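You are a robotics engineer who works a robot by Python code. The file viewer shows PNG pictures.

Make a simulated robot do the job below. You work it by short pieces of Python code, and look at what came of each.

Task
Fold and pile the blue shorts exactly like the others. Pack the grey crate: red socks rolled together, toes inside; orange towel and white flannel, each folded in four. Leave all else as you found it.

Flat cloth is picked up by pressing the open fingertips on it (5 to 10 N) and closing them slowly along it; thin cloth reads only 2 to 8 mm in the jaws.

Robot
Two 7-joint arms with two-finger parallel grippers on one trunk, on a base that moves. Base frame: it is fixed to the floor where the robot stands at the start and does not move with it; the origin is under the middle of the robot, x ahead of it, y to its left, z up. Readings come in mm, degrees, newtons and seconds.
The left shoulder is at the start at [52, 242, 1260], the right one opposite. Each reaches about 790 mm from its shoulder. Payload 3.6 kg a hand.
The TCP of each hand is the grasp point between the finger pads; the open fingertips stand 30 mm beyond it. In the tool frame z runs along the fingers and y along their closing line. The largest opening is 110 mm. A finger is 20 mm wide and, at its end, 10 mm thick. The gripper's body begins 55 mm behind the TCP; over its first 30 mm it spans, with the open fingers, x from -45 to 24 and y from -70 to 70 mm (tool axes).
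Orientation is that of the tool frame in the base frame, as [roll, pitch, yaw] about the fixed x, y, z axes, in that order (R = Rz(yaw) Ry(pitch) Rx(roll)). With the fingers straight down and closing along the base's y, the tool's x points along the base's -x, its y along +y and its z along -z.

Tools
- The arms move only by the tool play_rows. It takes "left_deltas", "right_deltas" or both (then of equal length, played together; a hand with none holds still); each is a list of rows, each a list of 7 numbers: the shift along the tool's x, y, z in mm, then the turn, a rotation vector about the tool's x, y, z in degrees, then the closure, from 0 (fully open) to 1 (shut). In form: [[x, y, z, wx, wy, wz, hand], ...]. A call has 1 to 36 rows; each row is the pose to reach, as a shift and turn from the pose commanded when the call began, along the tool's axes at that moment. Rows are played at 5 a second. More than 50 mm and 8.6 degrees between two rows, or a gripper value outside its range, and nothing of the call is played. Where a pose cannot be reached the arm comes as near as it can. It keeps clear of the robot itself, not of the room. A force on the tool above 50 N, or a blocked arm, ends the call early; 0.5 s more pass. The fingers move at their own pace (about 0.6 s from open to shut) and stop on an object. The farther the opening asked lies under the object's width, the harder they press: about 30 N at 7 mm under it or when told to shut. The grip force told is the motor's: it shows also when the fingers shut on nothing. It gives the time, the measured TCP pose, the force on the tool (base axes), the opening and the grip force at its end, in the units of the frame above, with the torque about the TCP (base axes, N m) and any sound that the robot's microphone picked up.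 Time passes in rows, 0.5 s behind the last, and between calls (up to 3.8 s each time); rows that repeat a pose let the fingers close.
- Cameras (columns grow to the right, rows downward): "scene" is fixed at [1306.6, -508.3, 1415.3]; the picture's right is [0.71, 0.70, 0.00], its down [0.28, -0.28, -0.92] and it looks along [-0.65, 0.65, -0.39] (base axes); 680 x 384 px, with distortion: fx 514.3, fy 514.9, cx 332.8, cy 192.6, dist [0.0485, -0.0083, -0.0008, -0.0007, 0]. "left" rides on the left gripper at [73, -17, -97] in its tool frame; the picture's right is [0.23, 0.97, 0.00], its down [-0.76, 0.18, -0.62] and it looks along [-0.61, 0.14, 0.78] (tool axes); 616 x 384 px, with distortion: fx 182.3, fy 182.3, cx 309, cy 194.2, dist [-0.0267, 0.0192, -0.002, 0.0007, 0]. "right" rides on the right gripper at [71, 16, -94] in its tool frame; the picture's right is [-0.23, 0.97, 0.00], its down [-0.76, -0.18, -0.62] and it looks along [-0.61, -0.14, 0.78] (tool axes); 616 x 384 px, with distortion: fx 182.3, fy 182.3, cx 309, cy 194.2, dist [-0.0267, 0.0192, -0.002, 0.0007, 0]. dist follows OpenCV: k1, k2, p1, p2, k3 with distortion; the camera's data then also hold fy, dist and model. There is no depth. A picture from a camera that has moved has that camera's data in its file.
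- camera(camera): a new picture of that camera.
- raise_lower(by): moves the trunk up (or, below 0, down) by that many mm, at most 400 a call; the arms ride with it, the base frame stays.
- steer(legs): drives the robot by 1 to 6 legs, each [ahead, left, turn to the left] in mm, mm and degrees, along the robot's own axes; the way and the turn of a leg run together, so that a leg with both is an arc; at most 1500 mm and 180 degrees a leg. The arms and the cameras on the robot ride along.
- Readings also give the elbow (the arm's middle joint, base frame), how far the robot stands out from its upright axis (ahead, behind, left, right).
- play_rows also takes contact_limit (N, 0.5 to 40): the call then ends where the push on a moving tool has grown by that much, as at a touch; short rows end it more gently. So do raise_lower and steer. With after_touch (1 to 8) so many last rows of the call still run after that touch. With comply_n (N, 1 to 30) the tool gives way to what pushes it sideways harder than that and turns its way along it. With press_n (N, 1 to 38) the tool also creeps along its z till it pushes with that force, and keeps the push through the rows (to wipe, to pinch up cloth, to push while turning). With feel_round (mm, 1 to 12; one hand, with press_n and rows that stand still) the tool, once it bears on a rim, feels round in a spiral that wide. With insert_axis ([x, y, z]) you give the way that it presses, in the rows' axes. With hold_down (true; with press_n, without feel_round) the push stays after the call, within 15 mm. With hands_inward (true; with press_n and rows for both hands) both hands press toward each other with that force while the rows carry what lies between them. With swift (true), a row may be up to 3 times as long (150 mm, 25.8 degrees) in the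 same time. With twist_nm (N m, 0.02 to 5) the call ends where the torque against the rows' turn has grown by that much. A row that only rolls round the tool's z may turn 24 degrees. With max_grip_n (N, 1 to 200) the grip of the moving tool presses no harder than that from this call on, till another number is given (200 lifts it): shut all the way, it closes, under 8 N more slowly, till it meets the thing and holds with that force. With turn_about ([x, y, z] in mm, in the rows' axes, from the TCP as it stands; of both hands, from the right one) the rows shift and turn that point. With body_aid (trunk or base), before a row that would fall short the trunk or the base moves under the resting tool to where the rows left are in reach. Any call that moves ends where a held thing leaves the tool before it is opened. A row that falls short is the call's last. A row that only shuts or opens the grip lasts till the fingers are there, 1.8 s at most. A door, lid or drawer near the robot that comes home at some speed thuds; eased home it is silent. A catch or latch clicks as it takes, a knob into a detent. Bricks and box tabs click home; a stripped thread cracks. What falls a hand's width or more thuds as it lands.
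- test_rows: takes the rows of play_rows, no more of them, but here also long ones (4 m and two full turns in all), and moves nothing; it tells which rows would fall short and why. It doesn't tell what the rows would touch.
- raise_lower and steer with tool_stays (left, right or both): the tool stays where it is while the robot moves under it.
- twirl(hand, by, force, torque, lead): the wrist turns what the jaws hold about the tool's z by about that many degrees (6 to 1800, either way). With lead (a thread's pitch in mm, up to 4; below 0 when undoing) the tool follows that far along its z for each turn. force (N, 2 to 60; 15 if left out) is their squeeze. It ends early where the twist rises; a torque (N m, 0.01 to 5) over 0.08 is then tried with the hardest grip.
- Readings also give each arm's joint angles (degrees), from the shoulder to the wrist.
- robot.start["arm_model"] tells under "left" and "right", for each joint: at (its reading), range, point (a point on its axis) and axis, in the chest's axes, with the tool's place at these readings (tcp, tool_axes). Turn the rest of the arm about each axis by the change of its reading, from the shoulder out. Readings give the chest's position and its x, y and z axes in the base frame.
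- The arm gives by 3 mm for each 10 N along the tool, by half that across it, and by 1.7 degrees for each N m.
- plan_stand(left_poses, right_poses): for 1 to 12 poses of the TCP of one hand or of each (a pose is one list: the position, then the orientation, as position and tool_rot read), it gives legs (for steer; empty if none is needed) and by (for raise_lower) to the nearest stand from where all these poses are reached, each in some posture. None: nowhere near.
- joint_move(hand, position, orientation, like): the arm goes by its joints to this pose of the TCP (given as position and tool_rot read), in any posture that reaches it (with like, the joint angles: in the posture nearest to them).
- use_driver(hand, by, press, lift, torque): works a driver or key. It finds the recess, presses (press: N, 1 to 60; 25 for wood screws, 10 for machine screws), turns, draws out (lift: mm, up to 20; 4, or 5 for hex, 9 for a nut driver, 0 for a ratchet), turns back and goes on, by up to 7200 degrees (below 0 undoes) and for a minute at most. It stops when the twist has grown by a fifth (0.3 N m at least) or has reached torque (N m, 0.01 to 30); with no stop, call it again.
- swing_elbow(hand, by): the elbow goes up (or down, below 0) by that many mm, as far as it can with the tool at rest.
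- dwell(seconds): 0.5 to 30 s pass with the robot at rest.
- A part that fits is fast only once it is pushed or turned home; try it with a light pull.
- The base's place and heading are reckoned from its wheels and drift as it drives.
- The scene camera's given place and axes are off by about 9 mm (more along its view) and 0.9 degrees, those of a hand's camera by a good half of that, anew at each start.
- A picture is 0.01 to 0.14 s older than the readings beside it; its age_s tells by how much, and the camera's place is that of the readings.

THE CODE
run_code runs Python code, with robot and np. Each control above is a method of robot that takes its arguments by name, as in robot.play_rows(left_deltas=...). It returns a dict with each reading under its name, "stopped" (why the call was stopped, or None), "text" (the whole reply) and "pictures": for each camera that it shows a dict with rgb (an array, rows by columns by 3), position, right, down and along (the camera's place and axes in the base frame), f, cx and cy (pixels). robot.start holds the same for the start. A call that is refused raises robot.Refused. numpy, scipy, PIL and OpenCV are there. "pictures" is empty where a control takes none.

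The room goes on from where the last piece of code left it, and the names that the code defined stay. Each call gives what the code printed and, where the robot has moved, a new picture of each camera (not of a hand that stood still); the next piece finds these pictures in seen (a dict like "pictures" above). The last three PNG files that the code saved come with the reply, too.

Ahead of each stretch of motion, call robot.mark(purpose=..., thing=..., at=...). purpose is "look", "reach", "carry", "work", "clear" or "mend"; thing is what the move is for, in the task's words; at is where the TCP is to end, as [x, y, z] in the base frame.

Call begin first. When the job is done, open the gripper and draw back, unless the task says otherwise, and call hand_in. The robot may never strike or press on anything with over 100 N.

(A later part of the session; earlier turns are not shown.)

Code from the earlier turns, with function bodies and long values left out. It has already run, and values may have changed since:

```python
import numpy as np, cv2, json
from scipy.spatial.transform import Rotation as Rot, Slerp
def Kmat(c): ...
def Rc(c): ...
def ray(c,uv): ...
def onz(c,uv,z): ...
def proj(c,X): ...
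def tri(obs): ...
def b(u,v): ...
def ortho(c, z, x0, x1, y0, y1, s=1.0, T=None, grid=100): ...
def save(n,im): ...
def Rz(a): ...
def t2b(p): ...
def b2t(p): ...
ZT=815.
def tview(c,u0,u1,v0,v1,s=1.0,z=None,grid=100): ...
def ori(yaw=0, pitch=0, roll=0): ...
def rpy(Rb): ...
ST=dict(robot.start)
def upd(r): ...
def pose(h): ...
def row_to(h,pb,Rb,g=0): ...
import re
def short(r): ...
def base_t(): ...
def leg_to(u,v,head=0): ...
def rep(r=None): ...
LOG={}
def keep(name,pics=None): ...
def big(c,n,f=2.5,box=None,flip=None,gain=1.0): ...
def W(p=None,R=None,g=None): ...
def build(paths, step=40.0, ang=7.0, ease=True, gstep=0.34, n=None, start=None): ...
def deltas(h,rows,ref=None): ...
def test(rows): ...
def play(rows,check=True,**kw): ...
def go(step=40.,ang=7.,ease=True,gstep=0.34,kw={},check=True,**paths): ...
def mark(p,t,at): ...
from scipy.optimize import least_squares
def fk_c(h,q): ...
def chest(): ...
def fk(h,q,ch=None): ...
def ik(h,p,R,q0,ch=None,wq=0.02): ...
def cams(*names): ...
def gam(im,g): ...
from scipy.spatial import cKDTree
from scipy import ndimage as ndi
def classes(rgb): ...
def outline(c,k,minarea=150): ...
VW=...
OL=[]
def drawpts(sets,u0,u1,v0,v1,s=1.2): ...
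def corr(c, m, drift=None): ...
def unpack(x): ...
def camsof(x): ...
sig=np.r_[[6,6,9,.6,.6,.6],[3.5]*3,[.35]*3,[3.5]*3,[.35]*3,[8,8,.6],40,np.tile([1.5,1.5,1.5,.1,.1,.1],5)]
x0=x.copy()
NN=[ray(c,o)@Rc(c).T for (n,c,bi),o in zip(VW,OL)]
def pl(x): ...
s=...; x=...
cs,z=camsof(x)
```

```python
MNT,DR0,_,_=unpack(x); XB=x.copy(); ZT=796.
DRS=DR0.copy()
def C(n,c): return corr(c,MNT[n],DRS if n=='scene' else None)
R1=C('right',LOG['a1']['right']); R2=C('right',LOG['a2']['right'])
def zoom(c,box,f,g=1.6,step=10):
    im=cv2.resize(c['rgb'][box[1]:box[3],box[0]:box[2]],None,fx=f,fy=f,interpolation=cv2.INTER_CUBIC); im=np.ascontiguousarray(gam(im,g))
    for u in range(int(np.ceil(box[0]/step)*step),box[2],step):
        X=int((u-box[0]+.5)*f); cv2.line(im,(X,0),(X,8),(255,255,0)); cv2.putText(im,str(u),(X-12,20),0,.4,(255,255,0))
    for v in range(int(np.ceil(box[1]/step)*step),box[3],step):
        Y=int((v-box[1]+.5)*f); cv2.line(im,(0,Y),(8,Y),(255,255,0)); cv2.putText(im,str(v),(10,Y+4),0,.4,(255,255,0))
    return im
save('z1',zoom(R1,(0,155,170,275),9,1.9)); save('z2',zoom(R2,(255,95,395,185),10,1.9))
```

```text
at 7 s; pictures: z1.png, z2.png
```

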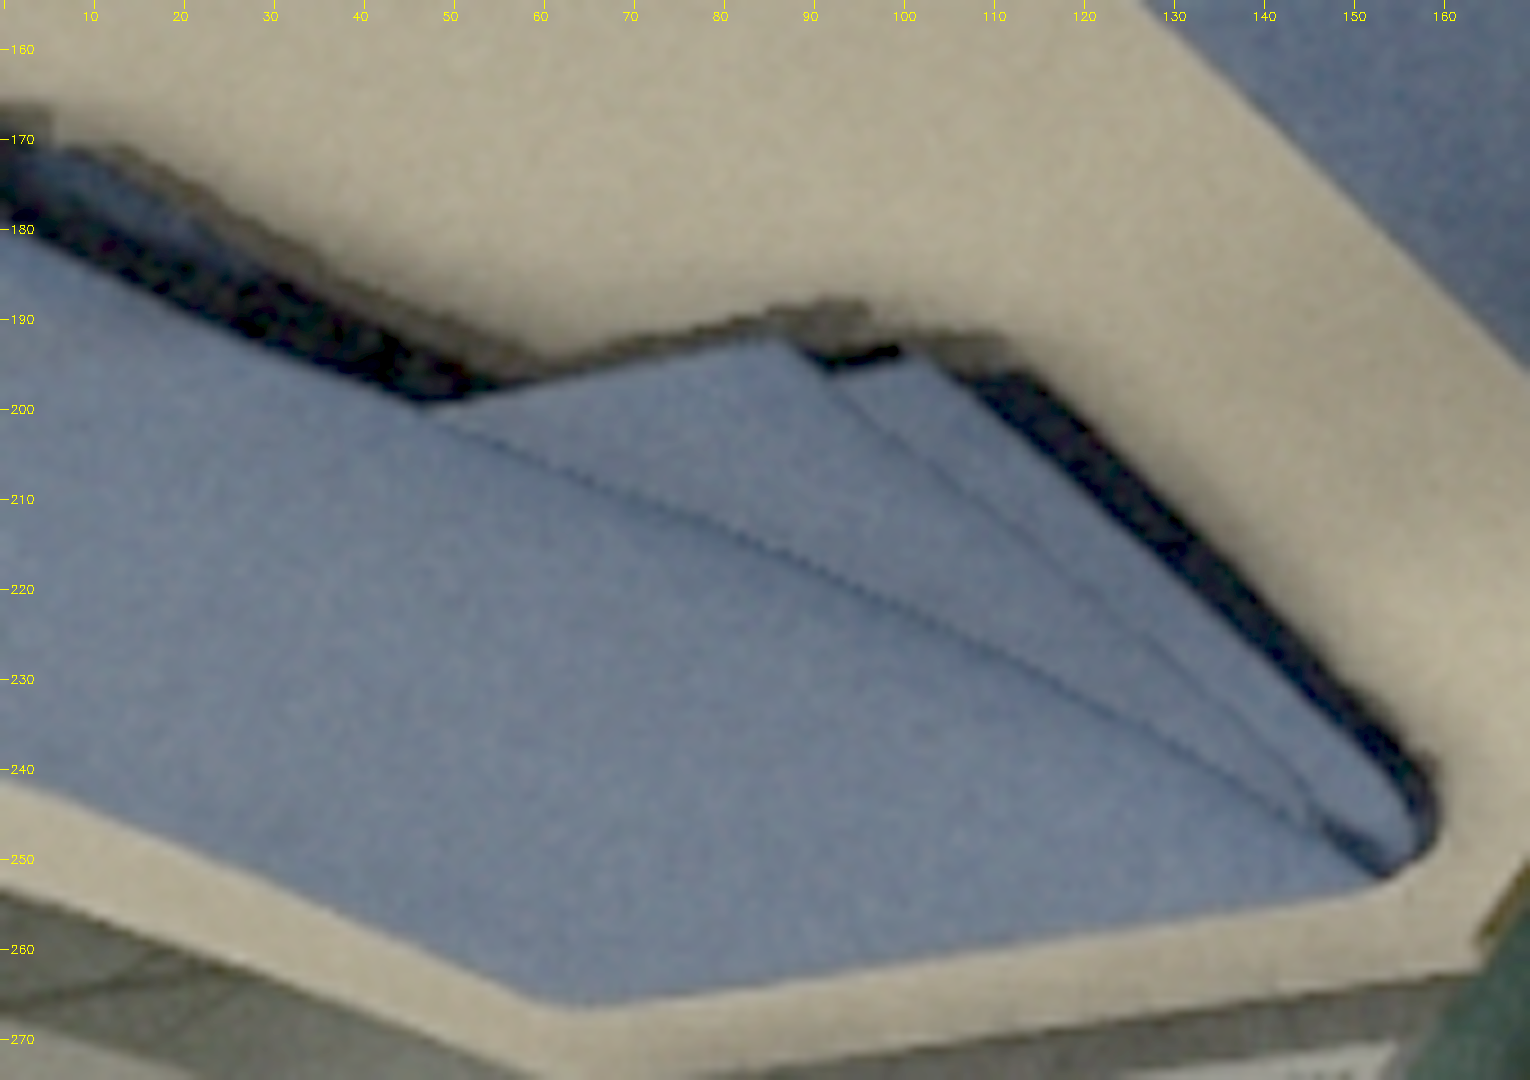

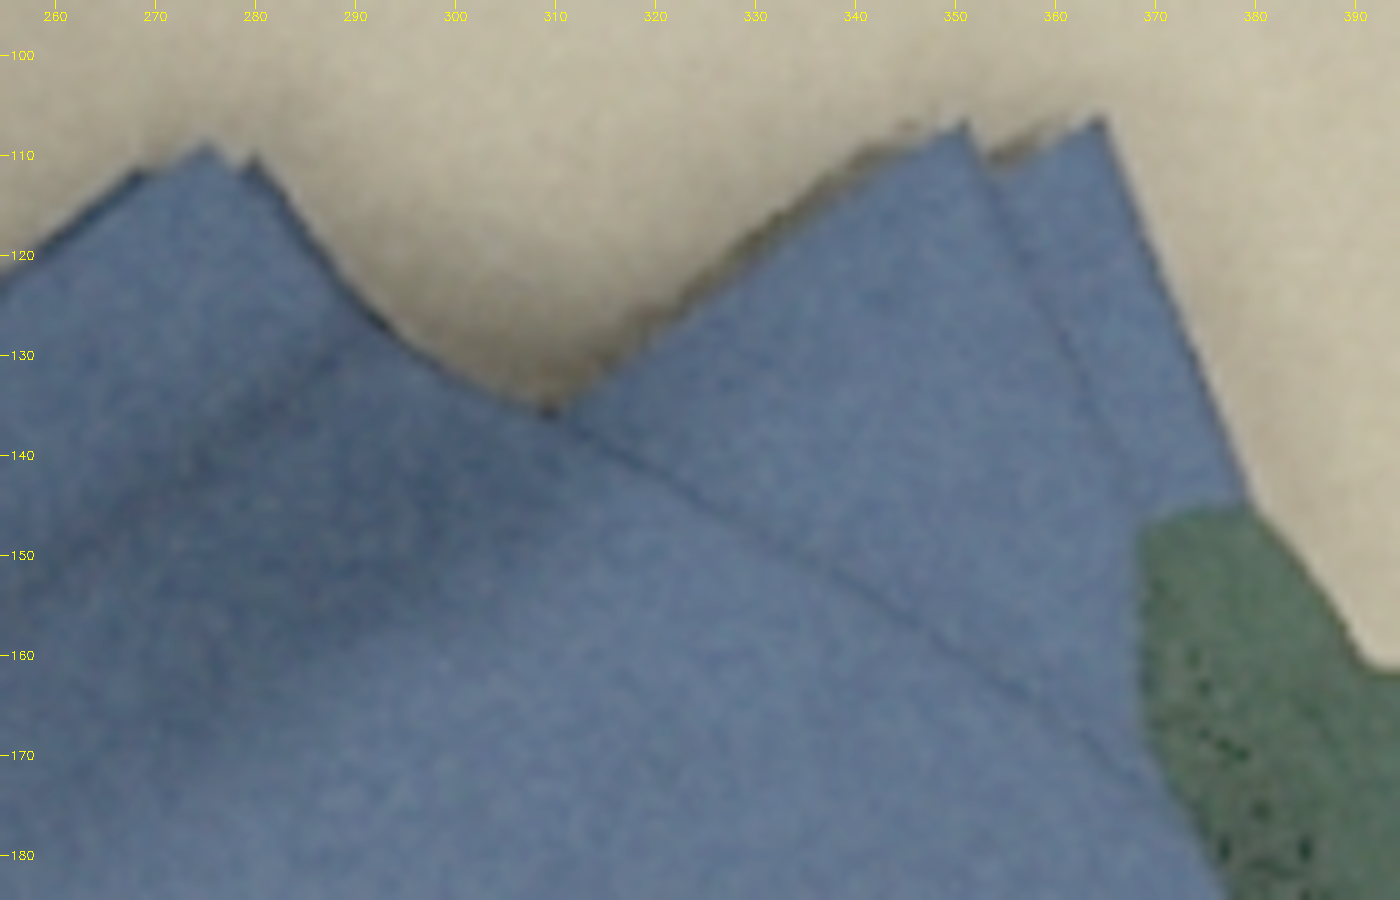

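```python
def trit(*obs):
    X,e=tri(obs); return b2t(X).round(1),[x.tolist() for x in e]
print('hem top',trit((R1,(86.5,192)),(R2,(351,106.3))))
print('hem 2nd',trit((R1,(101.5,193.5)),(R2,(364.5,106))))
print('cross',trit((R1,(47,200)),(R2,(311,136))))
print('low hem',trit((R1,(113,196)),(R2,(364.5,106))))
for z in (815,825,835):
    print(z,'fold R1',b2t(onz(R1,[(153,252.5),(110,259),(63,266.5),(30,253),(0,241)],z)).round(0).tolist())
    print(z,'R2',b2t(onz(R2,[(275.5,109),(203,169),(240,201),(275,231),(330,223),(380,198)],z)).round(0).tolist())
save('r',np.hstack([gam(tview(R1,420,820,-980,-560,1.8,z=822,grid=50),1.5),gam(tview(R2,420,820,-980,-560,1.8,z=822,grid=50),1.5)]))
```

```text
hem top (array([ 539.1, -635.6,  815.9]), [[0.1, 0.1], [-0.1, -0.1]])
hem 2nd (array([ 550.8, -617.7,  812.5]), [[0.5, 0.7], [-0.5, -0.8]])
cross (array([ 539.8, -713.7,  821.6]), [[0.4, 0.4], [-0.3, -0.5]])
low hem (array([ 560.2, -616. ,  801.6]), [[-1.2, -1.7], [1.3, 2.0]])
815 fold R1 [[745.0, -664.0, 815.0], [747.0, -801.0, 815.0], [749.0, -950.0, 815.0], [677.0, -950.0, 815.0], [624.0, -946.0, 815.0]]
815 R2 [[474.0, -737.0, 815.0], [474.0, -931.0, 815.0], [574.0, -934.0, 815.0], [698.0, -938.0, 815.0], [754.0, -803.0, 815.0], [747.0, -669.0, 815.0]]
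825 fold R1 [[733.0, -646.0, 825.0], [735.0, -779.0, 825.0], [737.0, -922.0, 825.0], [668.0, -922.0, 825.0], [617.0, -919.0, 825.0]]
825 R2 [[473.0, -734.0, 825.0], [473.0, -922.0, 825.0], [570.0, -925.0, 825.0], [690.0, -929.0, 825.0], [744.0, -798.0, 825.0], [737.0, -668.0, 825.0]]
835 fold R1 [[722.0, -628.0, 835.0], [724.0, -756.0, 835.0], [725.0, -895.0, 835.0], [659.0, -894.0, 835.0], [609.0, -891.0, 835.0]]
835 R2 [[472.0, -731.0, 835.0], [472.0, -913.0, 835.0], [566.0, -916.0, 835.0], [682.0, -920.0, 835.0], [734.0, -793.0, 835.0], [728.0, -668.0, 835.0]]
at 7 s; pictures: r.png
```

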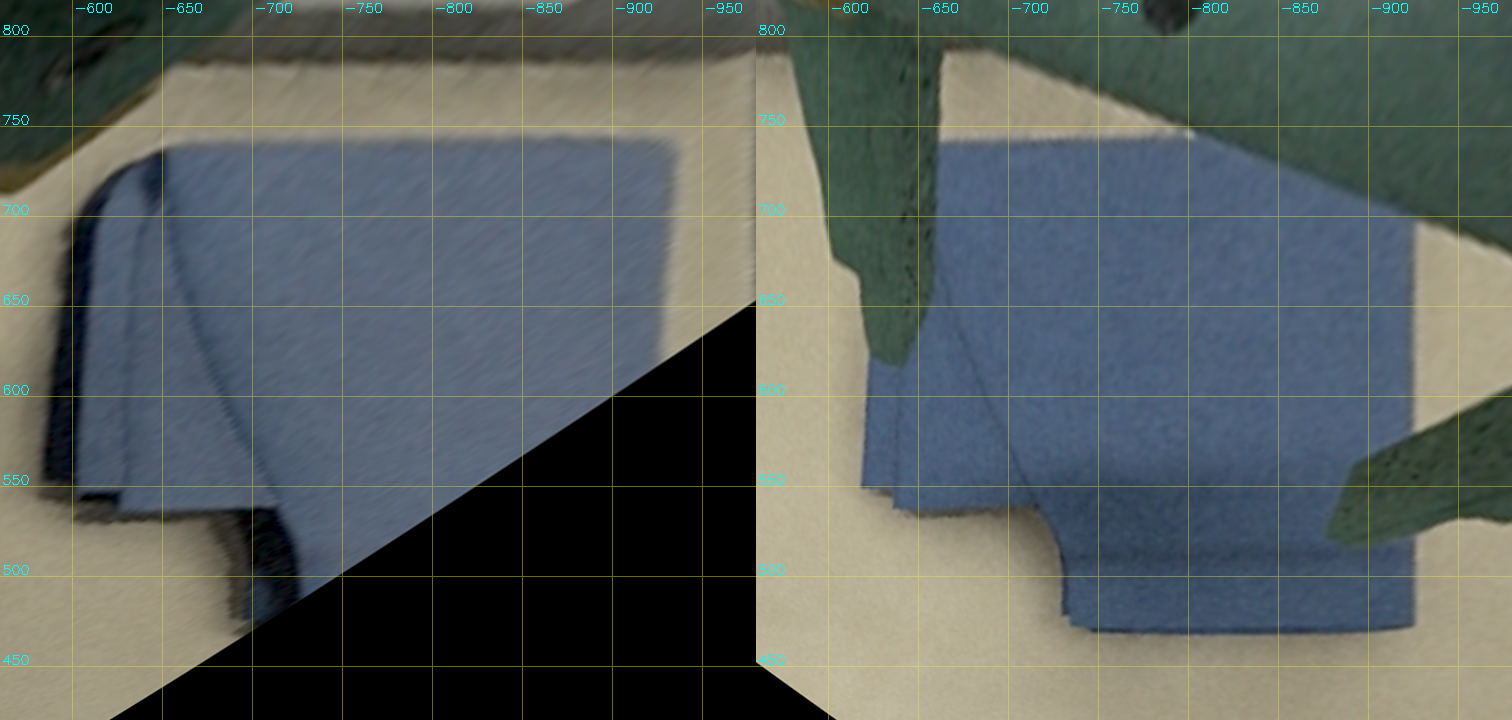

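```python
import time
def emul(p,R,base):
    u,v,h=base_t(); D=Rz(np.radians(h-base[2])); return D@(np.array(p,float)-np.r_[base[0],base[1],0])+np.r_[u,v,0], D@R
def etest(seq,verbose=False,dz=0):
    # seq: list of (base,{hand:(p,R)})
    rows={h:[] for h in seq[0][1]}
    for base,d in seq:
        for h,(p,R) in d.items():
            a,B=emul(np.array(p,float)+[0,0,-dz],R,base); rows[h].append((a,B,0.5))
    t=robot.test_rows(**{h+'_deltas':deltas(h,rw) for h,rw in rows.items()})['text']
    if verbose or 'every row' in t: return t
    return ' | '.join(f"{a} rows {b_}: {c} {d}" for a,b_,c,d in re.findall(r'(left|right) hand would fall short: row ([\d, ]+) \(row \d+: ([^;]*); short by ([\d.]+ mm and [\d.]+)',t)) or t
for head,ub,vb,pit in [(0,240,-450,30),(-15,240,-400,20),(-25,240,-400,10),(-25,240,-330,15),(-25,240,-450,0),(-35,240,-350,0),(-35,240,-420,0)]:
    B=(ub,vb,head)
    print(B,pit,etest([(B,dict(left=([850,-350,950],ori(0,pit)),right=([500,-520,950],ori(0)))),(B,dict(left=([925,-390,826],ori(0,pit)),right=([500,-500,826],ori(0))))]))
```

```text
(240, -450, 0) 30 left rows 2: the arm is stretched 29.0 mm and 0.0 | right rows 1: joint 4 at its end (1 is at the shoulder) 216.0 mm and 12.0
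(240, -400, -15) 20 every row is in reach
(240, -400, -25) 10 every row is in reach
(240, -330, -25) 15 every row is in reach
(240, -450, -25) 0 right rows 1, 2: the arm would meet the robot's body 122.0 mm and 11.0
(240, -350, -35) 0 every row is in reach
(240, -420, -35) 0 right rows 1, 2: the arm would meet the robot's body 115.0 mm and 13.0
at 7 s; pictures: scene
```

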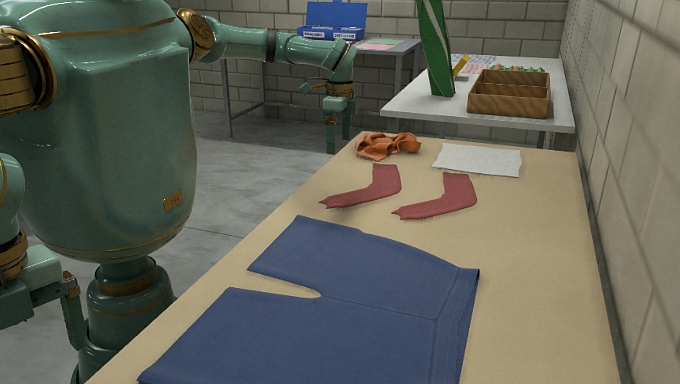

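```python
def seq1(B0,B1,roll,yl=0,yr=0,pit=0,verbose=False):
    D=ori(0)
    sq=[(B0,dict(left=([850,-350,950],ori(yl)),right=([500,-520,950],ori(yr)))),
        (B0,dict(left=([925,-385,826],ori(yl)),right=([500,-495,826],ori(yr))))]
    for f,hl,hr in ((0.15,110,190),(0.35,150,250),(0.5,160,270),(0.65,150,250),(0.85,110,190),(1,5,5)):
        k=np.clip((f-0.15)/0.7,0,1); B=tuple(np.array(B0)*(1-k)+np.array(B1)*k)
        sq.append((B,dict(left=([925,-385+380*f,826+hl],ori(yl,pit*f,-roll*f)),right=([500,-495+600*f,826+hr],ori(yr,0,-roll*f)))))
    return etest(sq,verbose)
for B0,B1,roll,pit in [((240,-340,-35),(240,200,-35),0,15),((240,-340,-35),(240,250,-35),0,20),((240,-340,-35),(240,250,-45),0,10),((240,-340,-35),(240,300,-45),30,10),((240,-340,-35),(240,330,-45),45,10),((240,-340,-35),(240,200,-35),30,15),((240,-340,-35),(240,280,-35),30,20),((240,-340,-35),(240,330,-35),45,20)]:
    print(B0,B1,roll,pit,seq1(B0,B1,roll,pit=pit))
```

```text
(240, -340, -35) (240, 200, -35) 0 15 left rows 7, 8: the arm is stretched 73.0 mm and 3.0 | right rows 3, 4, 5, 6, 7: the arm would meet the robot's body 71.0 mm and 0.0
(240, -340, -35) (240, 250, -35) 0 20 left rows 6, 7, 8: the arm is stretched 11.0 mm and 0.0 | right rows 3, 4, 5, 6: the arm would meet the robot's body 71.0 mm and 0.0
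(240, -340, -35) (240, 250, -45) 0 10 left rows 7, 8: the arm is stretched 59.0 mm and 3.0 | right rows 3, 4, 5: the arm would meet the robot's body 71.0 mm and 0.0
(240, -340, -35) (240, 300, -45) 30 10 left rows 7, 8: the arm is stretched 44.0 mm and 4.0 | right rows 3, 4, 5, 6: the arm would meet the robot's body 74.0 mm and 2.0
(240, -340, -35) (240, 330, -45) 45 10 left rows 7, 8: the arm is stretched 47.0 mm and 5.0 | right rows 3, 4, 5, 6: the arm would meet the robot's body 75.0 mm and 2.0
(240, -340, -35) (240, 200, -35) 30 15 right rows 3, 4, 5, 6, 7: the arm would meet the robot's body 74.0 mm and 2.0
(240, -340, -35) (240, 280, -35) 30 20 left rows 7, 8: the arm is stretched 72.0 mm and 4.0 | right rows 3, 4, 5, 6: the arm would meet the robot's body 74.0 mm and 2.0
(240, -340, -35) (240, 330, -35) 45 20 left rows 7, 8: the arm is stretched 101.0 mm and 9.0 | right rows 3, 4, 5, 6: the arm would meet the robot's body 75.0 mm and 2.0
at 7 s; pictures: scene
```

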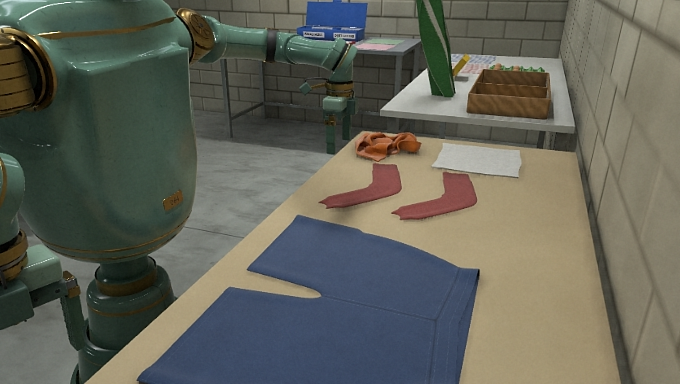

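```python
def seq2(B0,B1,rl=0,rr=0,pl0=0,pl1=0,pr=0,uh=505,uw=922,verbose=False):
    sq=[(B0,dict(left=([800,-200,980],ori(0)),right=([540,-600,980],ori(-100)))),
        (B0,dict(left=([850,-350,950],ori(0,pl0)),right=([uh,-520,950],ori(-179)))),
        (B0,dict(left=([uw,-385,826],ori(0,pl0)),right=([uh,-495,826],ori(-180))))]
    for f,hl,hr,k in ((0.15,110,190,0),(0.35,130,220,0.3),(0.5,130,220,0.5),(0.65,130,220,0.7),(0.85,110,190,1),(1,5,5,1)):
        B=tuple(np.array(B0)*(1-k)+np.array(B1)*k)
        sq.append((B,dict(left=([uw,-385+380*f,826+hl],ori(0,pl0+(pl1-pl0)*f,-rl*f)),right=([uh,-495+600*f,826+hr],ori(-180,pr*min(1,f/0.15),rr*f)))))
    return etest(sq,verbose)
t0=time.time()
for a in [((240,-340,-35),(240,200,-35),0,0,10,30,0),((240,-340,-35),(240,200,-35),30,30,10,30,0),((240,-340,-35),(240,200,-35),30,30,10,30,15),((220,-340,-35),(220,200,-35),30,30,15,30,15),((220,-340,-30),(220,180,-40),30,30,15,30,15),((220,-340,-30),(220,150,-30),40,30,20,35,15),((220,-340,-30),(220,220,-45),40,30,20,30,15)]:
    print(a,seq2(*a))
print(time.time()-t0)
```

```text
((240, -340, -35), (240, 200, -35), 0, 0, 10, 30, 0) left rows 8, 9: the arm is stretched 19.0 mm and 1.0
((240, -340, -35), (240, 200, -35), 30, 30, 10, 30, 0) every row is in reach
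((240, -340, -35), (240, 200, -35), 30, 30, 10, 30, 15) every row is in reach
((220, -340, -35), (220, 200, -35), 30, 30, 15, 30, 15) right rows 9: joint 2, 5 at its end (1 is at the shoulder) 19.0 mm and 1.0
((220, -340, -30), (220, 180, -40), 30, 30, 15, 30, 15) right rows 9: joint 2, 5 at its end (1 is at the shoulder) 94.0 mm and 3.0
((220, -340, -30), (220, 150, -30), 40, 30, 20, 35, 15) right rows 9: joint 2, 5 at its end (1 is at the shoulder) 46.0 mm and 1.0
((220, -340, -30), (220, 220, -45), 40, 30, 20, 30, 15) right rows 9: joint 2, 5 at its end (1 is at the shoulder) 84.0 mm and 2.0
3.864846706390381
at 7 s; pictures: scene
```

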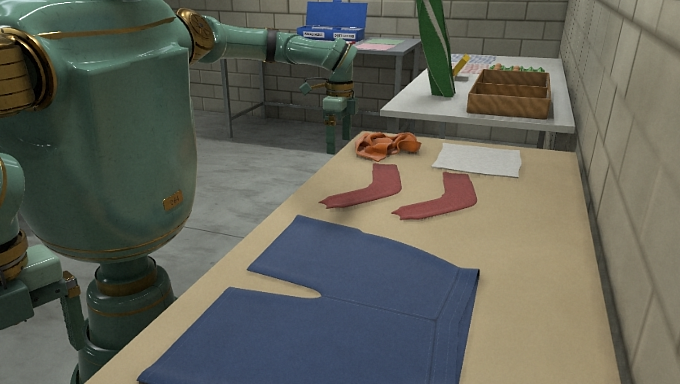

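```python
def rigid(p,R,B0,B1):
    D=Rz(np.radians(B1[2]-B0[2])); return D@(np.array(p,float)-np.r_[B0[0],B0[1],0])+np.r_[B1[0],B1[1],0], D@R
VC=-194.
def plan1(B0,dv,al,pl=25,rl=30,rr=25,uh=510,uw=915,hw=85,hh=170,verbose=False):
    vm=B0[1]+dv/2; B1=(B0[0]+2*np.sin(np.radians(al/2))*(vm-VC),B0[1]+dv,B0[2]-al)
    # lifted places, symmetric about the centre line
    out={}
    for h,u in (('left',uw),('right',uh)):
        f=lambda v:(rigid([u,v,0],np.eye(3),B0,B1)[0][1]+v)/2-VC
        v=-400; 
        for _ in range(20): v-=f(v)
        out[h]=v
    Lp=np.array([uw+4,out['left'],826+hw]); Rp=np.array([uh+6,out['right'],826+hh])
    LR=ori(al/2,pl,-10); RR=ori(-180+al/2,0,8)
    L1=rigid(Lp,LR,B0,B1); R1_=rigid(Rp,RR,B0,B1)
    sq=[(B0,dict(left=([800,-200,980],ori(0)),right=([480,-650,980],ori(-100)))),
        (B0,dict(left=([880,-350,900],ori(0,pl)),right=([uh,-490,900],ori(-179)))),
        (B0,dict(left=([uw,-365,826],ori(0,pl)),right=([uh,-480,826],ori(-180)))),
        (B0,dict(left=(Lp,LR),right=(Rp,RR))),
        (B1,dict(left=([uw,-45,828],ori(0,pl,-rl)),right=([uh,69,828],ori(-180,0,rr)))),
        (B1,dict(left=([uw-10,0,900],ori(0,pl,-rl)),right=([uh,110,900],ori(-180,0,rr))))]
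    print(B0,np.round(B1),'lift',Lp.round(),Rp.round(),'->',L1[0].round(),R1_[0].round(),etest(sq,verbose))
for B0,dv,al in [((215,-330,-18),480,22),((215,-330,-18),440,20),((215,-300,-20),460,22),((220,-350,-15),470,22),((220,-330,-22),480,22),((220,-300,-25),460,21),((225,-330,-18),400,18)]:
    plan1(B0,dv,al,pl=30)
```

```text
(215, -330, -18) [255. 150. -40.] lift [ 919. -302.  911.] [ 516. -381.  996.] -> [918. -88. 911.] [515. -10. 996.] right rows 6: joint 2, 5 at its end (1 is at the shoulder) 73.0 mm and 0.0
(215, -330, -18) [244. 110. -38.] lift [ 919. -293.  911.] [ 516. -365.  996.] -> [918. -96. 911.] [515. -25. 996.] right rows 5, 6: joint 2, 5 at its end (1 is at the shoulder) 34.0 mm and 4.0
(215, -300, -20) [262. 160. -42.] lift [ 919. -293.  911.] [ 516. -371.  996.] -> [918. -97. 911.] [515. -19. 996.] left rows 3: the arm is stretched 7.0 mm and 0.0 | right rows 6: joint 2, 5 at its end (1 is at the shoulder) 63.0 mm and 0.0
(220, -350, -15) [250. 120. -37.] lift [ 919. -297.  911.] [ 516. -376.  996.] -> [918. -93. 911.] [515. -15. 996.] right rows 5, 6: joint 2, 5 at its end (1 is at the shoulder) 15.0 mm and 2.0
(220, -330, -22) [260. 150. -44.] lift [ 919. -303.  911.] [ 516. -382.  996.] -> [918. -87. 911.] [515.  -9. 996.] right rows 5, 6: joint 2, 5 at its end (1 is at the shoulder) 16.0 mm and 2.0
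(220, -300, -25) [265. 160. -46.] lift [ 919. -299.  911.] [ 516. -375.  996.] -> [918. -90. 911.] [515. -16. 996.] right rows 5, 6: joint 2, 5 at its end (1 is at the shoulder) 12.0 mm and 1.0
(225, -330, -18) [245.  70. -36.] lift [ 919. -286.  911.] [ 516. -350.  996.] -> [ 919. -103.  911.] [515. -39. 996.] right rows 5, 6: joint 2, 5 at its end (1 is at the shoulder) 63.0 mm and 7.0
at 7 s; pictures: scene
```

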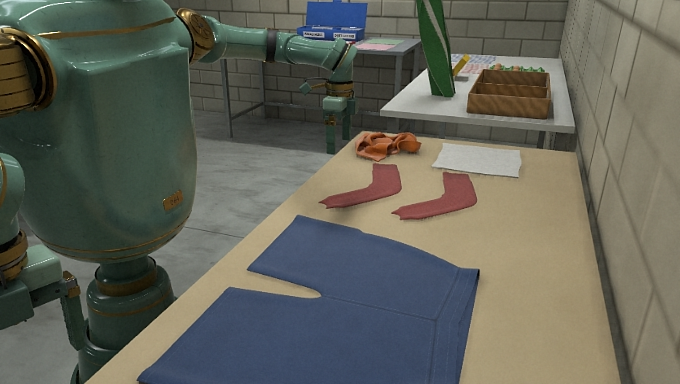

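```python
sc=C('scene',cams('scene')['scene'])
im=np.ascontiguousarray(cv2.resize(gam(sc['rgb'],1.5)[150:384,0:260],None,fx=4,fy=4,interpolation=cv2.INTER_CUBIC))
u,v,_=base_t(); a=np.linspace(0,2*np.pi,90)
for z,r_,col in ((796,100,(255,255,0)),(740,100,(255,0,0)),(850,130,(0,255,255)),(650,130,(255,0,255))):
    q=(proj(sc,t2b(np.c_[u+r_*np.cos(a),v+r_*np.sin(a),np.full(90,z)]))-[0,150]+.5)*4
    for p in q: cv2.circle(im,(int(p[0]),int(p[1])),1,col,-1)
save('col',im)
print('front edge',b2t(onz(sc,[(86,383),(200,277),(360,133)],ZT)).round(0), b2t(onz(R2,[(146,168),(220,86),(298,2)],ZT)).round(0))
for B0,dv,al in [((212,-335,-18),500,22),((210,-340,-18),510,23),((210,-340,-20),510,23)]:
    plan1(B0,dv,al,pl=30,rr=20)
```

```text
front edge [[ 402. -535.  796.]
 [ 396. -217.  796.]
 [ 396.  902.  796.]] [[  404. -1047.   796.]
 [  398.  -792.   796.]
 [  397.  -634.   796.]]
(212, -335, -18) [254. 165. -40.] lift [ 919. -311.  911.] [ 516. -390.  996.] -> [918. -78. 911.] [515.  -0. 996.] every row is in reach
(210, -340, -18) [253. 170. -41.] lift [ 919. -310.  911.] [ 516. -392.  996.] -> [918. -79. 911.] [515.   2. 996.] every row is in reach
(210, -340, -20) [253. 170. -43.] lift [ 919. -310.  911.] [ 516. -392.  996.] -> [918. -79. 911.] [515.   2. 996.] right rows 6: joint 2, 5 at its end (1 is at the shoulder) 11.0 mm and 0.0
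at 7 s; pictures: scene, col.png
```

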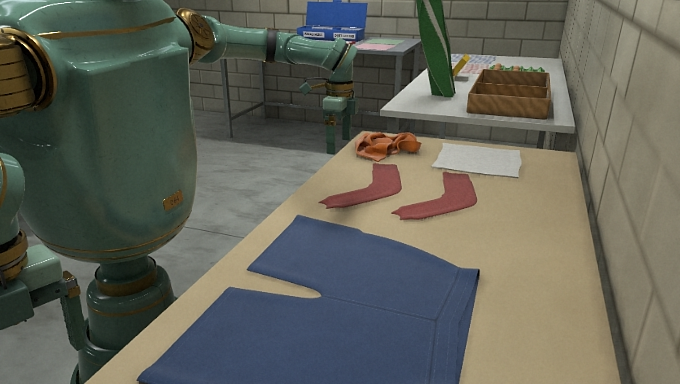

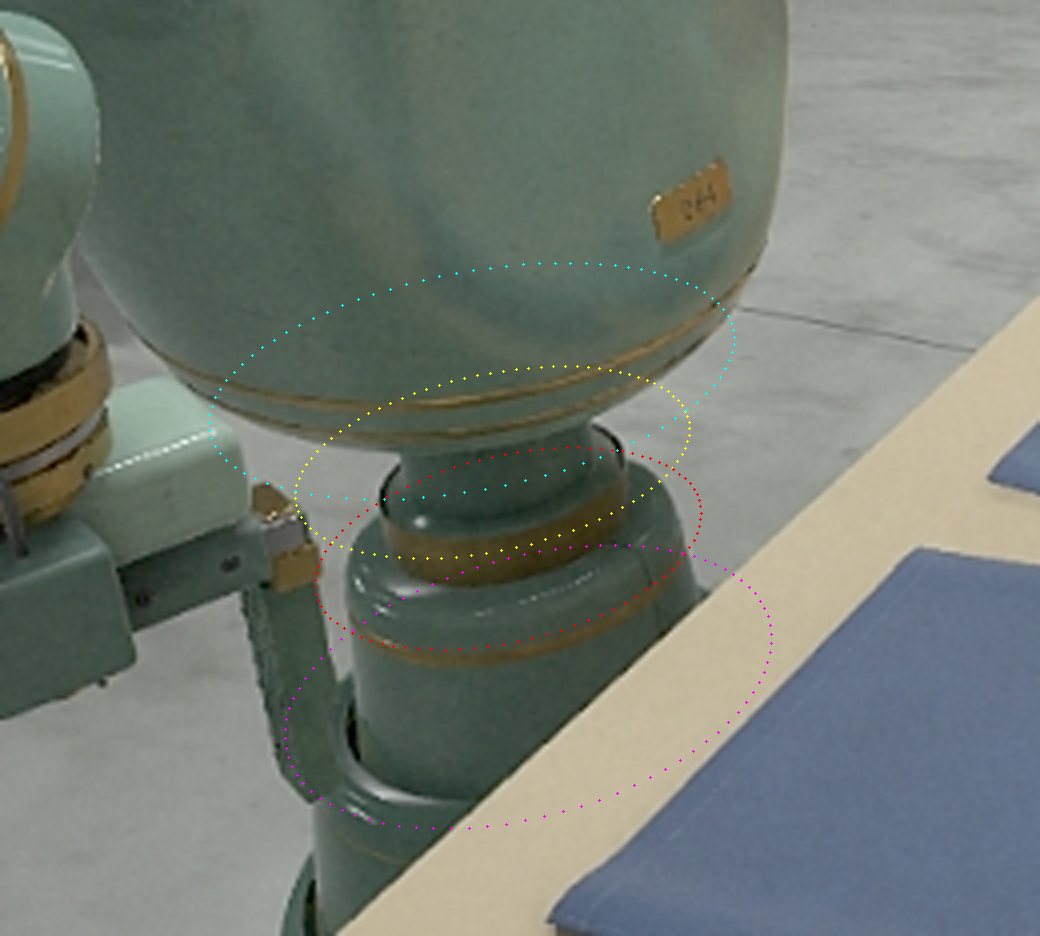

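```python
def drive(u,v,h,**kw):
    lg=leg_to(u,v,h); print('leg',np.round(lg,1)); r=robot.steer(legs=[lg],**kw); upd(r); return r
mark('reach','blue shorts',[672,-72,1025])
r=drive(212,-335,-18); rep(r)
```

```text
leg [  19.3 -107.3  -19.1]
stopped: None t 8.8 []
left [ 681.1  -72.6 1025.5] z [ 0.01 -0.   -1.  ] y [ 0.31  0.95 -0.  ] F [-0.   0.1  0. ] w 110.0 gf 0.1 J [38.7, 79.2, -36.9, 120.9, 117.2, -112.1, 73.5]
right [ 343.  -870.6 1030.5] z [ 0. -0. -1.] y [ 0.66  0.75 -0.  ] F [-0.   0.2  0.1] w 110.0 gf 0.1 J [99.0, 102.0, -101.3, 124.4, -126.4, 101.5, -165.7]
base [ 214.4 -333.8  -18.3] chest [ 244. -344. 1261.] [-375.0, 388.0]
at 9 s; pictures: scene, right, left
```

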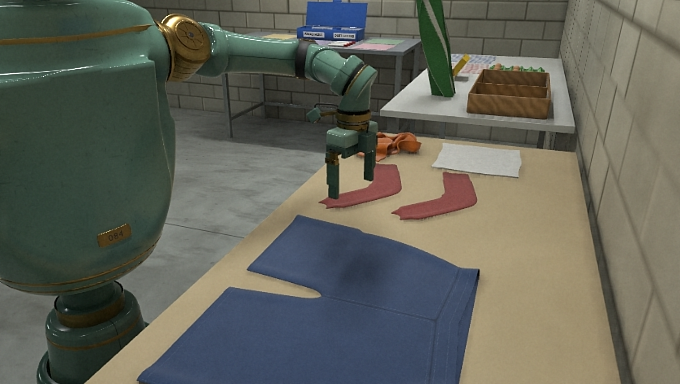

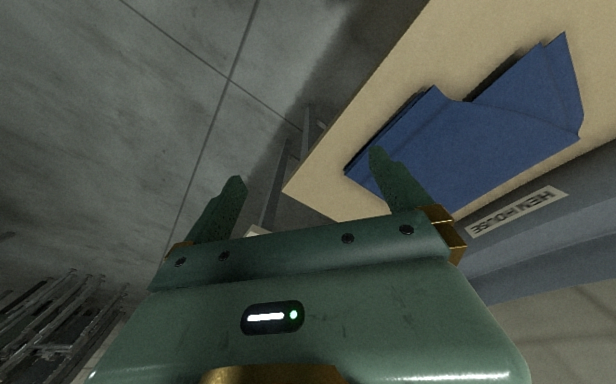

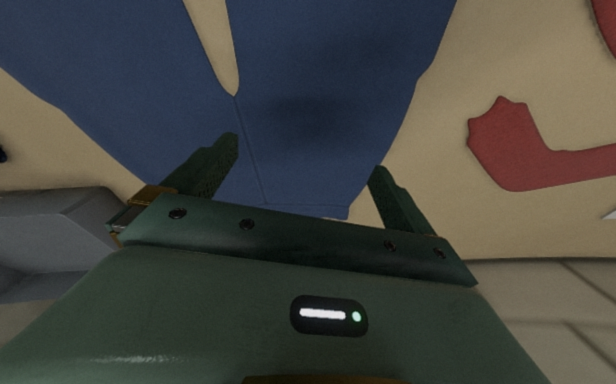

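```python
A=keep('a3'); R3=C('right',A['right']); L3=C('left',A['left'])
cs,z=camsof(XB); REF=np.vstack([b2t(onz(c,o,z)) for c,o in zip(cs,OL)])
def over(c,pts,u0,u1,v0,v1,s,z,g=1.4,grid=100,col=(255,0,255)):
    im=np.ascontiguousarray(gam(tview(c,u0,u1,v0,v1,s,z=z,grid=grid),g))
    for p in pts: cv2.circle(im,(int(round((v1-p[1])*s)),int(round((u1-p[0])*s))),1,col,-1)
    return im
save('l',over(L3,REF[::3],400,1200,-800,450,1.2,799))
save('z',zoom(R3,(335,25,595,220),5.5,1.9,20)[:,:])
save('r',gam(tview(R3,400,900,-1000,-560,2.2,z=822,grid=50),1.6))
```

```text
at 9 s; pictures: l.png, z.png, r.png
```

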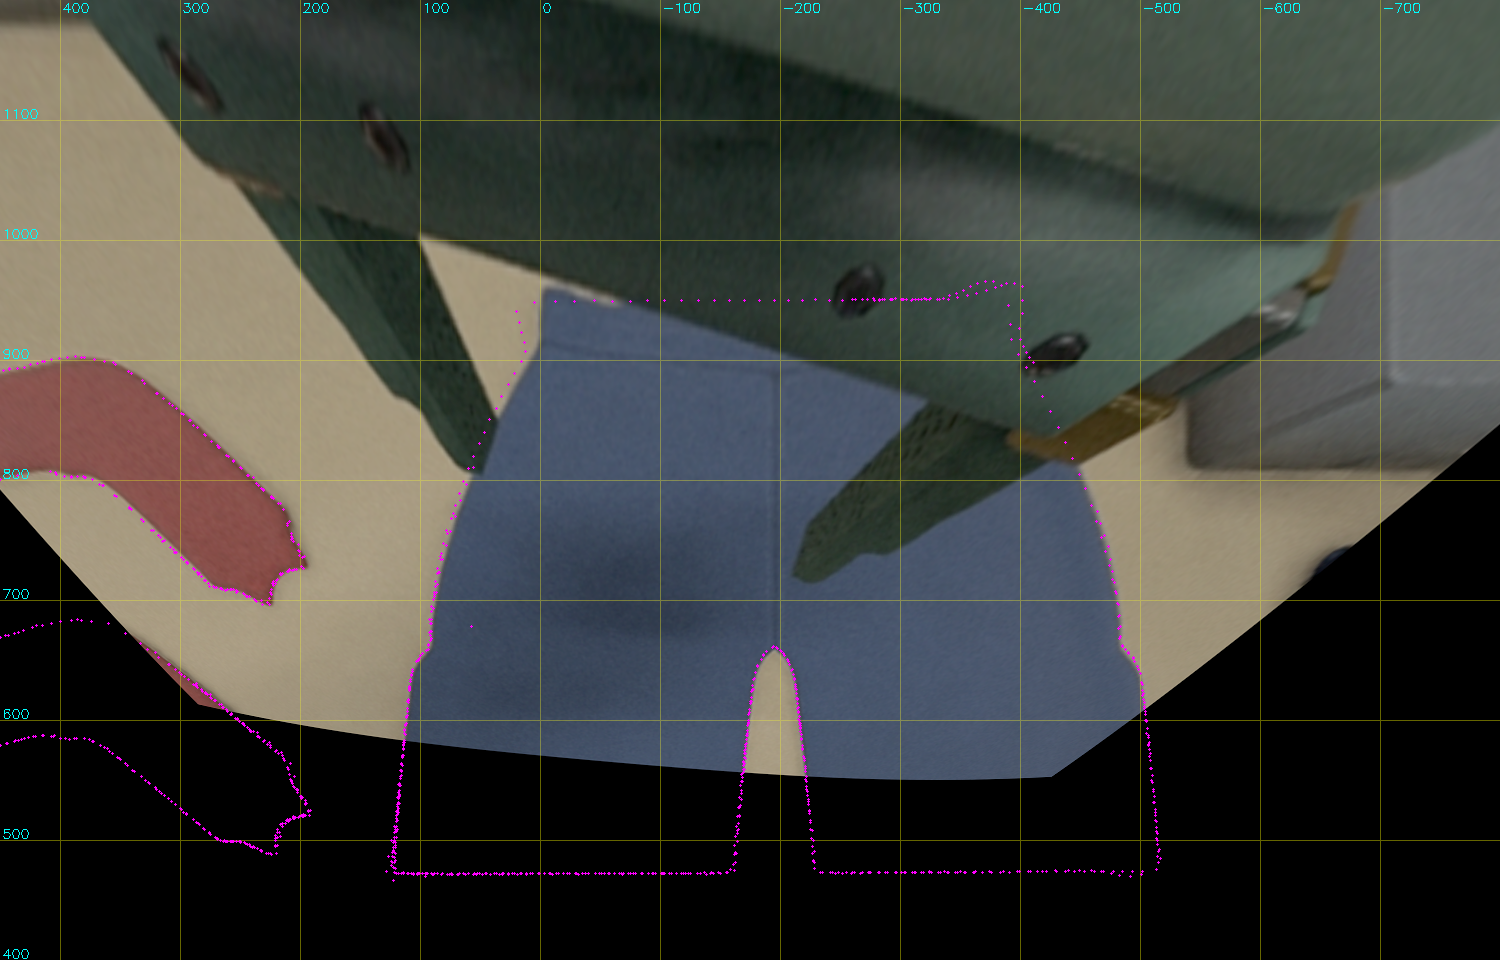

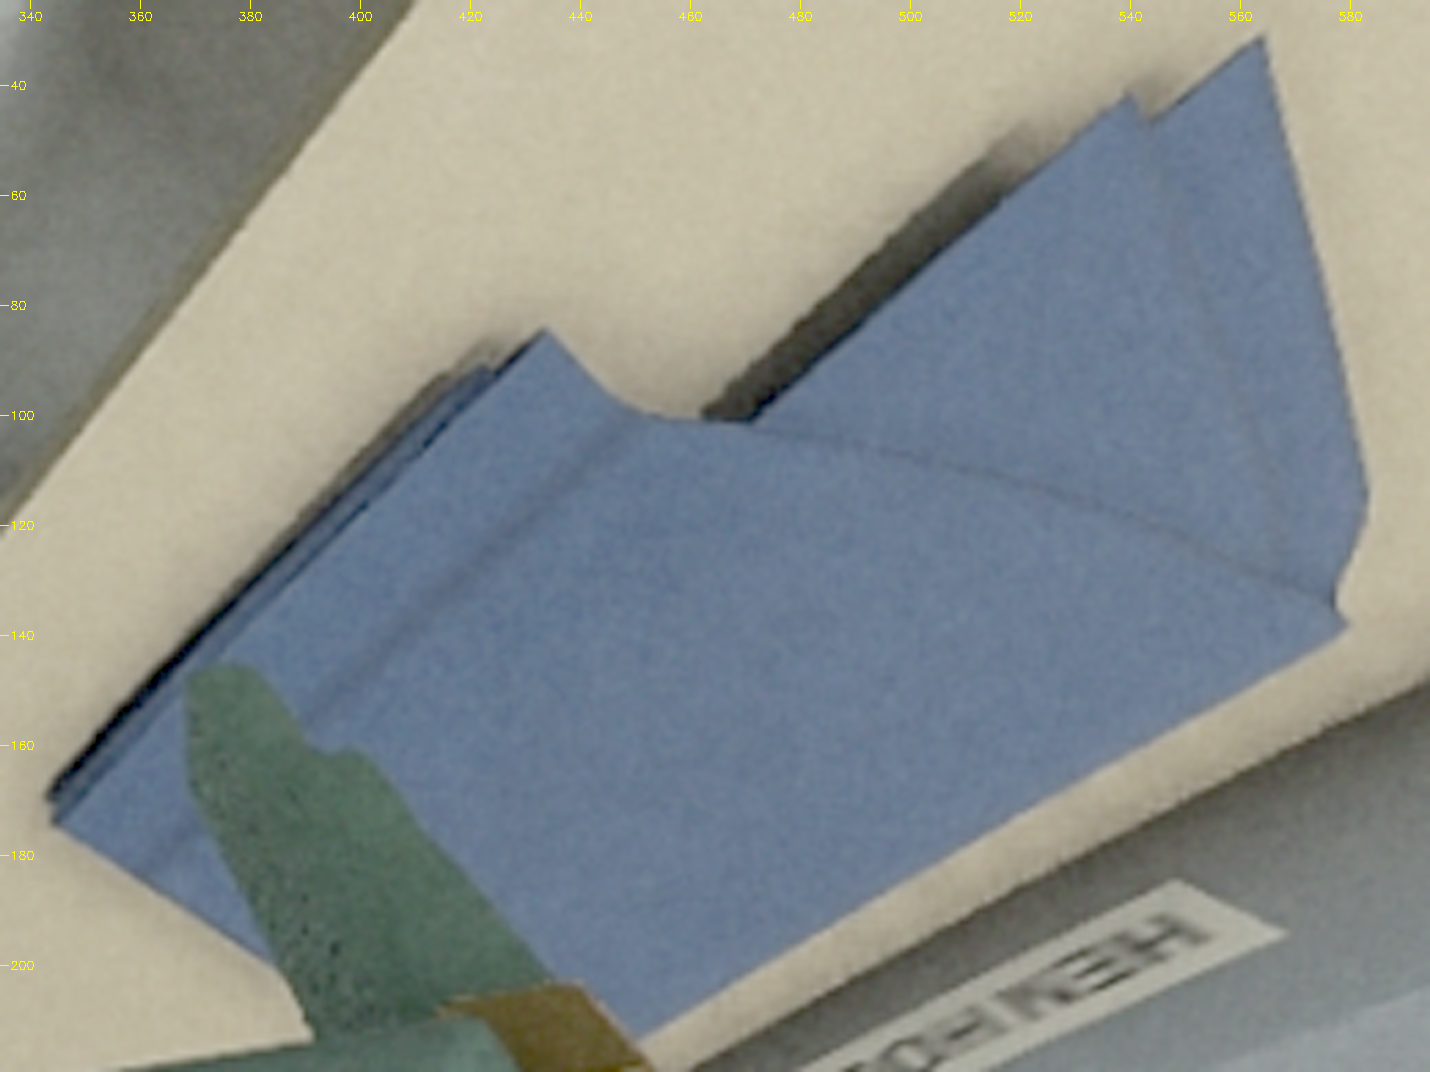

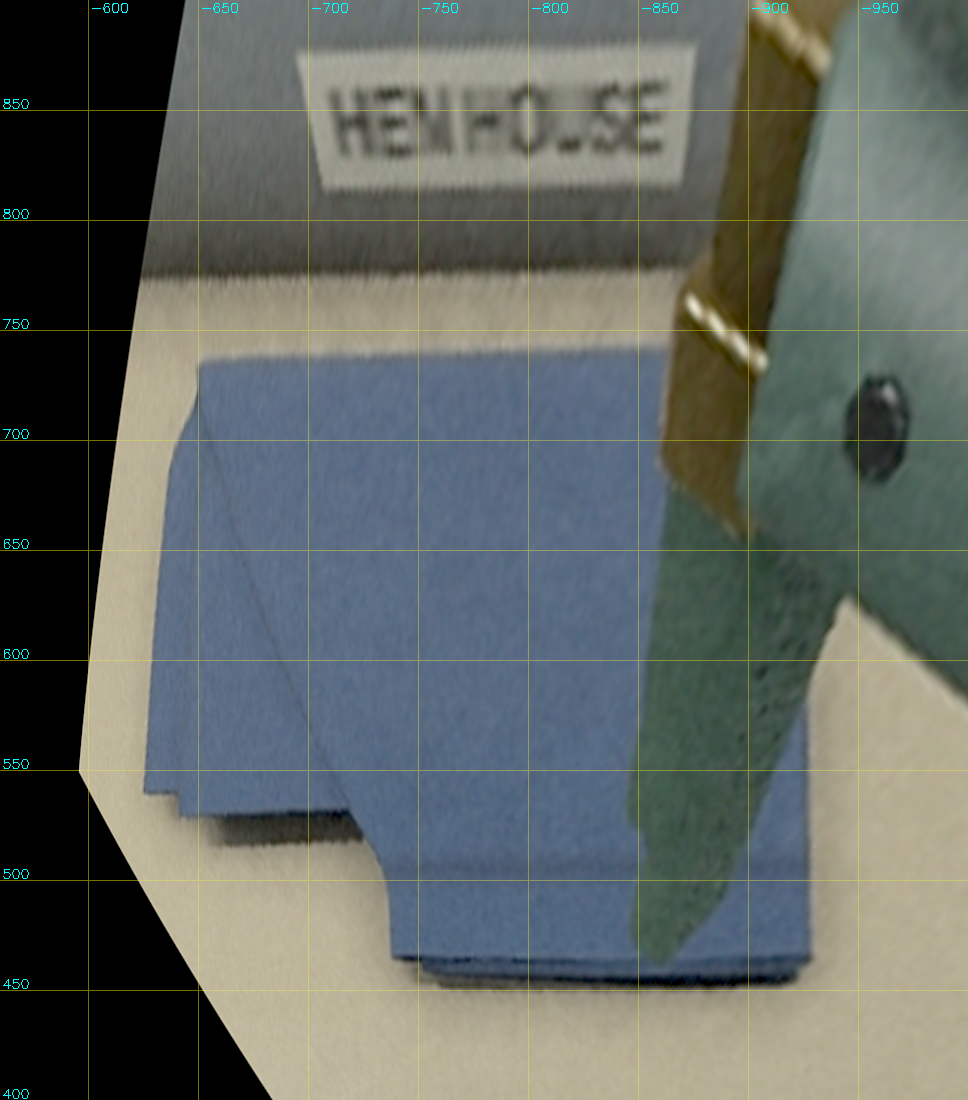

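```python
def gw(w): return 1-w/110.
mark('reach','blue shorts',[510,-481,852])
r=go(ang=8,left=[W([790,-230,965],ori(-8,16),0.3),W([885,-350,895],ori(0,28),gw(46)),W([903,-361,853],ori(0,30),gw(46))],
     right=[W([440,-690,985],ori(-105),0.3),W([505,-500,905],ori(-172),gw(46)),W([510,-481,852],ori(-180),gw(46))]); rep(r)
```

```text
stopped: None t 13.0 ["left joints allow a turn about the tool's z of: [250.0, -140.0]", "right joints allow a turn about the tool's z of: [140.0, -250.0]"]
left [ 902.8 -360.9  853.7] z [ 0.5  -0.   -0.87] y [ 0.  1. -0.] F [-0.5 -0.2 -0.1] w 46.4 gf 0.0 J [59.2, 9.6, -58.0, 43.0, 43.7, -70.0, 73.5]
right [ 510.2 -481.1  852.3] z [-0.01  0.   -1.  ] y [ 0. -1. -0.] F [ 0.3 -0.1  0.2] w 46.1 gf 0.0 J [67.2, 20.9, -101.7, 107.4, -150.0, 94.2, 45.9]
base [ 214.5 -333.8  -18.3] chest [ 244. -345. 1262.] [-375.0, 388.0]
at 13 s; pictures: scene, right, left
```

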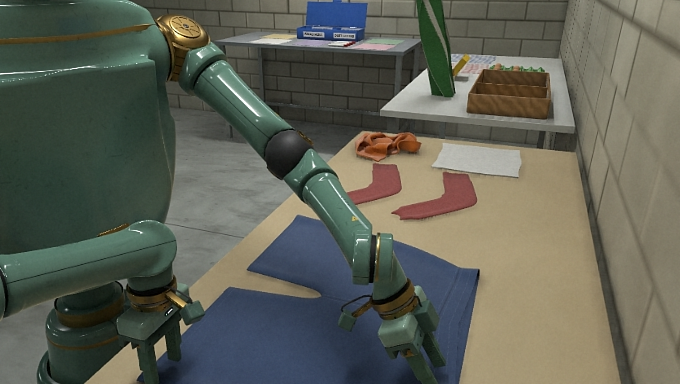

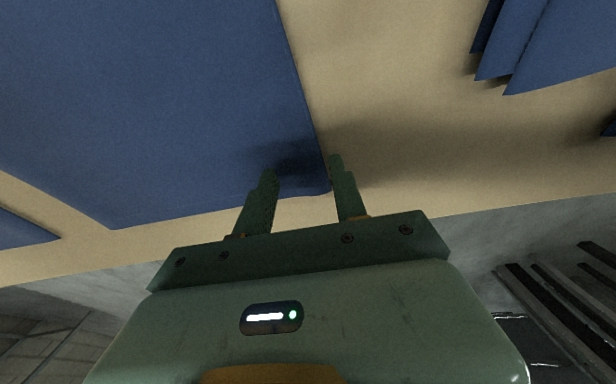

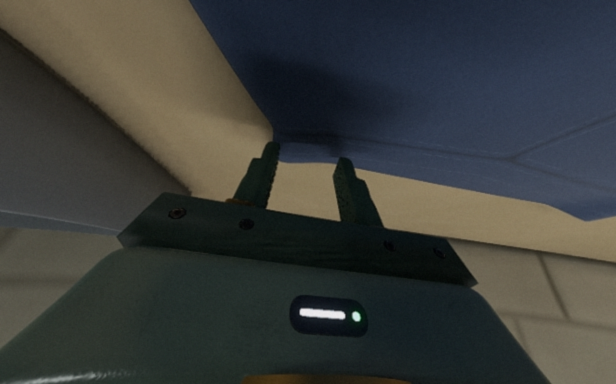

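```python
A=keep('a4')
def tips(h,p=None,R=None,w=None,z=30):
    if p is None: p,R=pose(h)
    w=ST[h+'_grip_width'] if w is None else w
    return [np.array([p+R@np.array([x,s*y,z]) for x,y in ((-10,w/2),(10,w/2),(10,w/2+10),(-10,w/2+10))]) for s in (1,-1)]
def zoomov(c,box,f,polys,g=1.6):
    im=zoom(c,box,f,g,20)
    for Pn,col in polys:
        q=(proj(c,t2b(Pn))-box[:2]+.5)*f; cv2.polylines(im,[q.round().astype(np.int32)],True,col,1)
    return im
ims=[]
for h in ('left','right'):
    c=C(h,A[h]); p,R=pose(h); land=p+R[:,2]*(p[2]-830)/-R[2,2]
    ims.append(zoomov(c,(220,110,400,240),4.2,[(t,(255,0,0)) for t in tips(h)]+[(t,(255,255,0)) for t in tips(h,land,R)],1.9))
save('z',np.hstack(ims))
save('l',np.hstack([over(C('left',A['left']),REF,820,1020,-470,-270,3.5,801,1.8,50),over(C('right',A['right']),REF,420,620,-600,-400,3.5,799,1.5,50)]))
save('p',zoom(C('right',A['right']),(440,0,616,150),7,1.9,20))
```

```text
at 13 s; pictures: z.png, l.png, p.png
```

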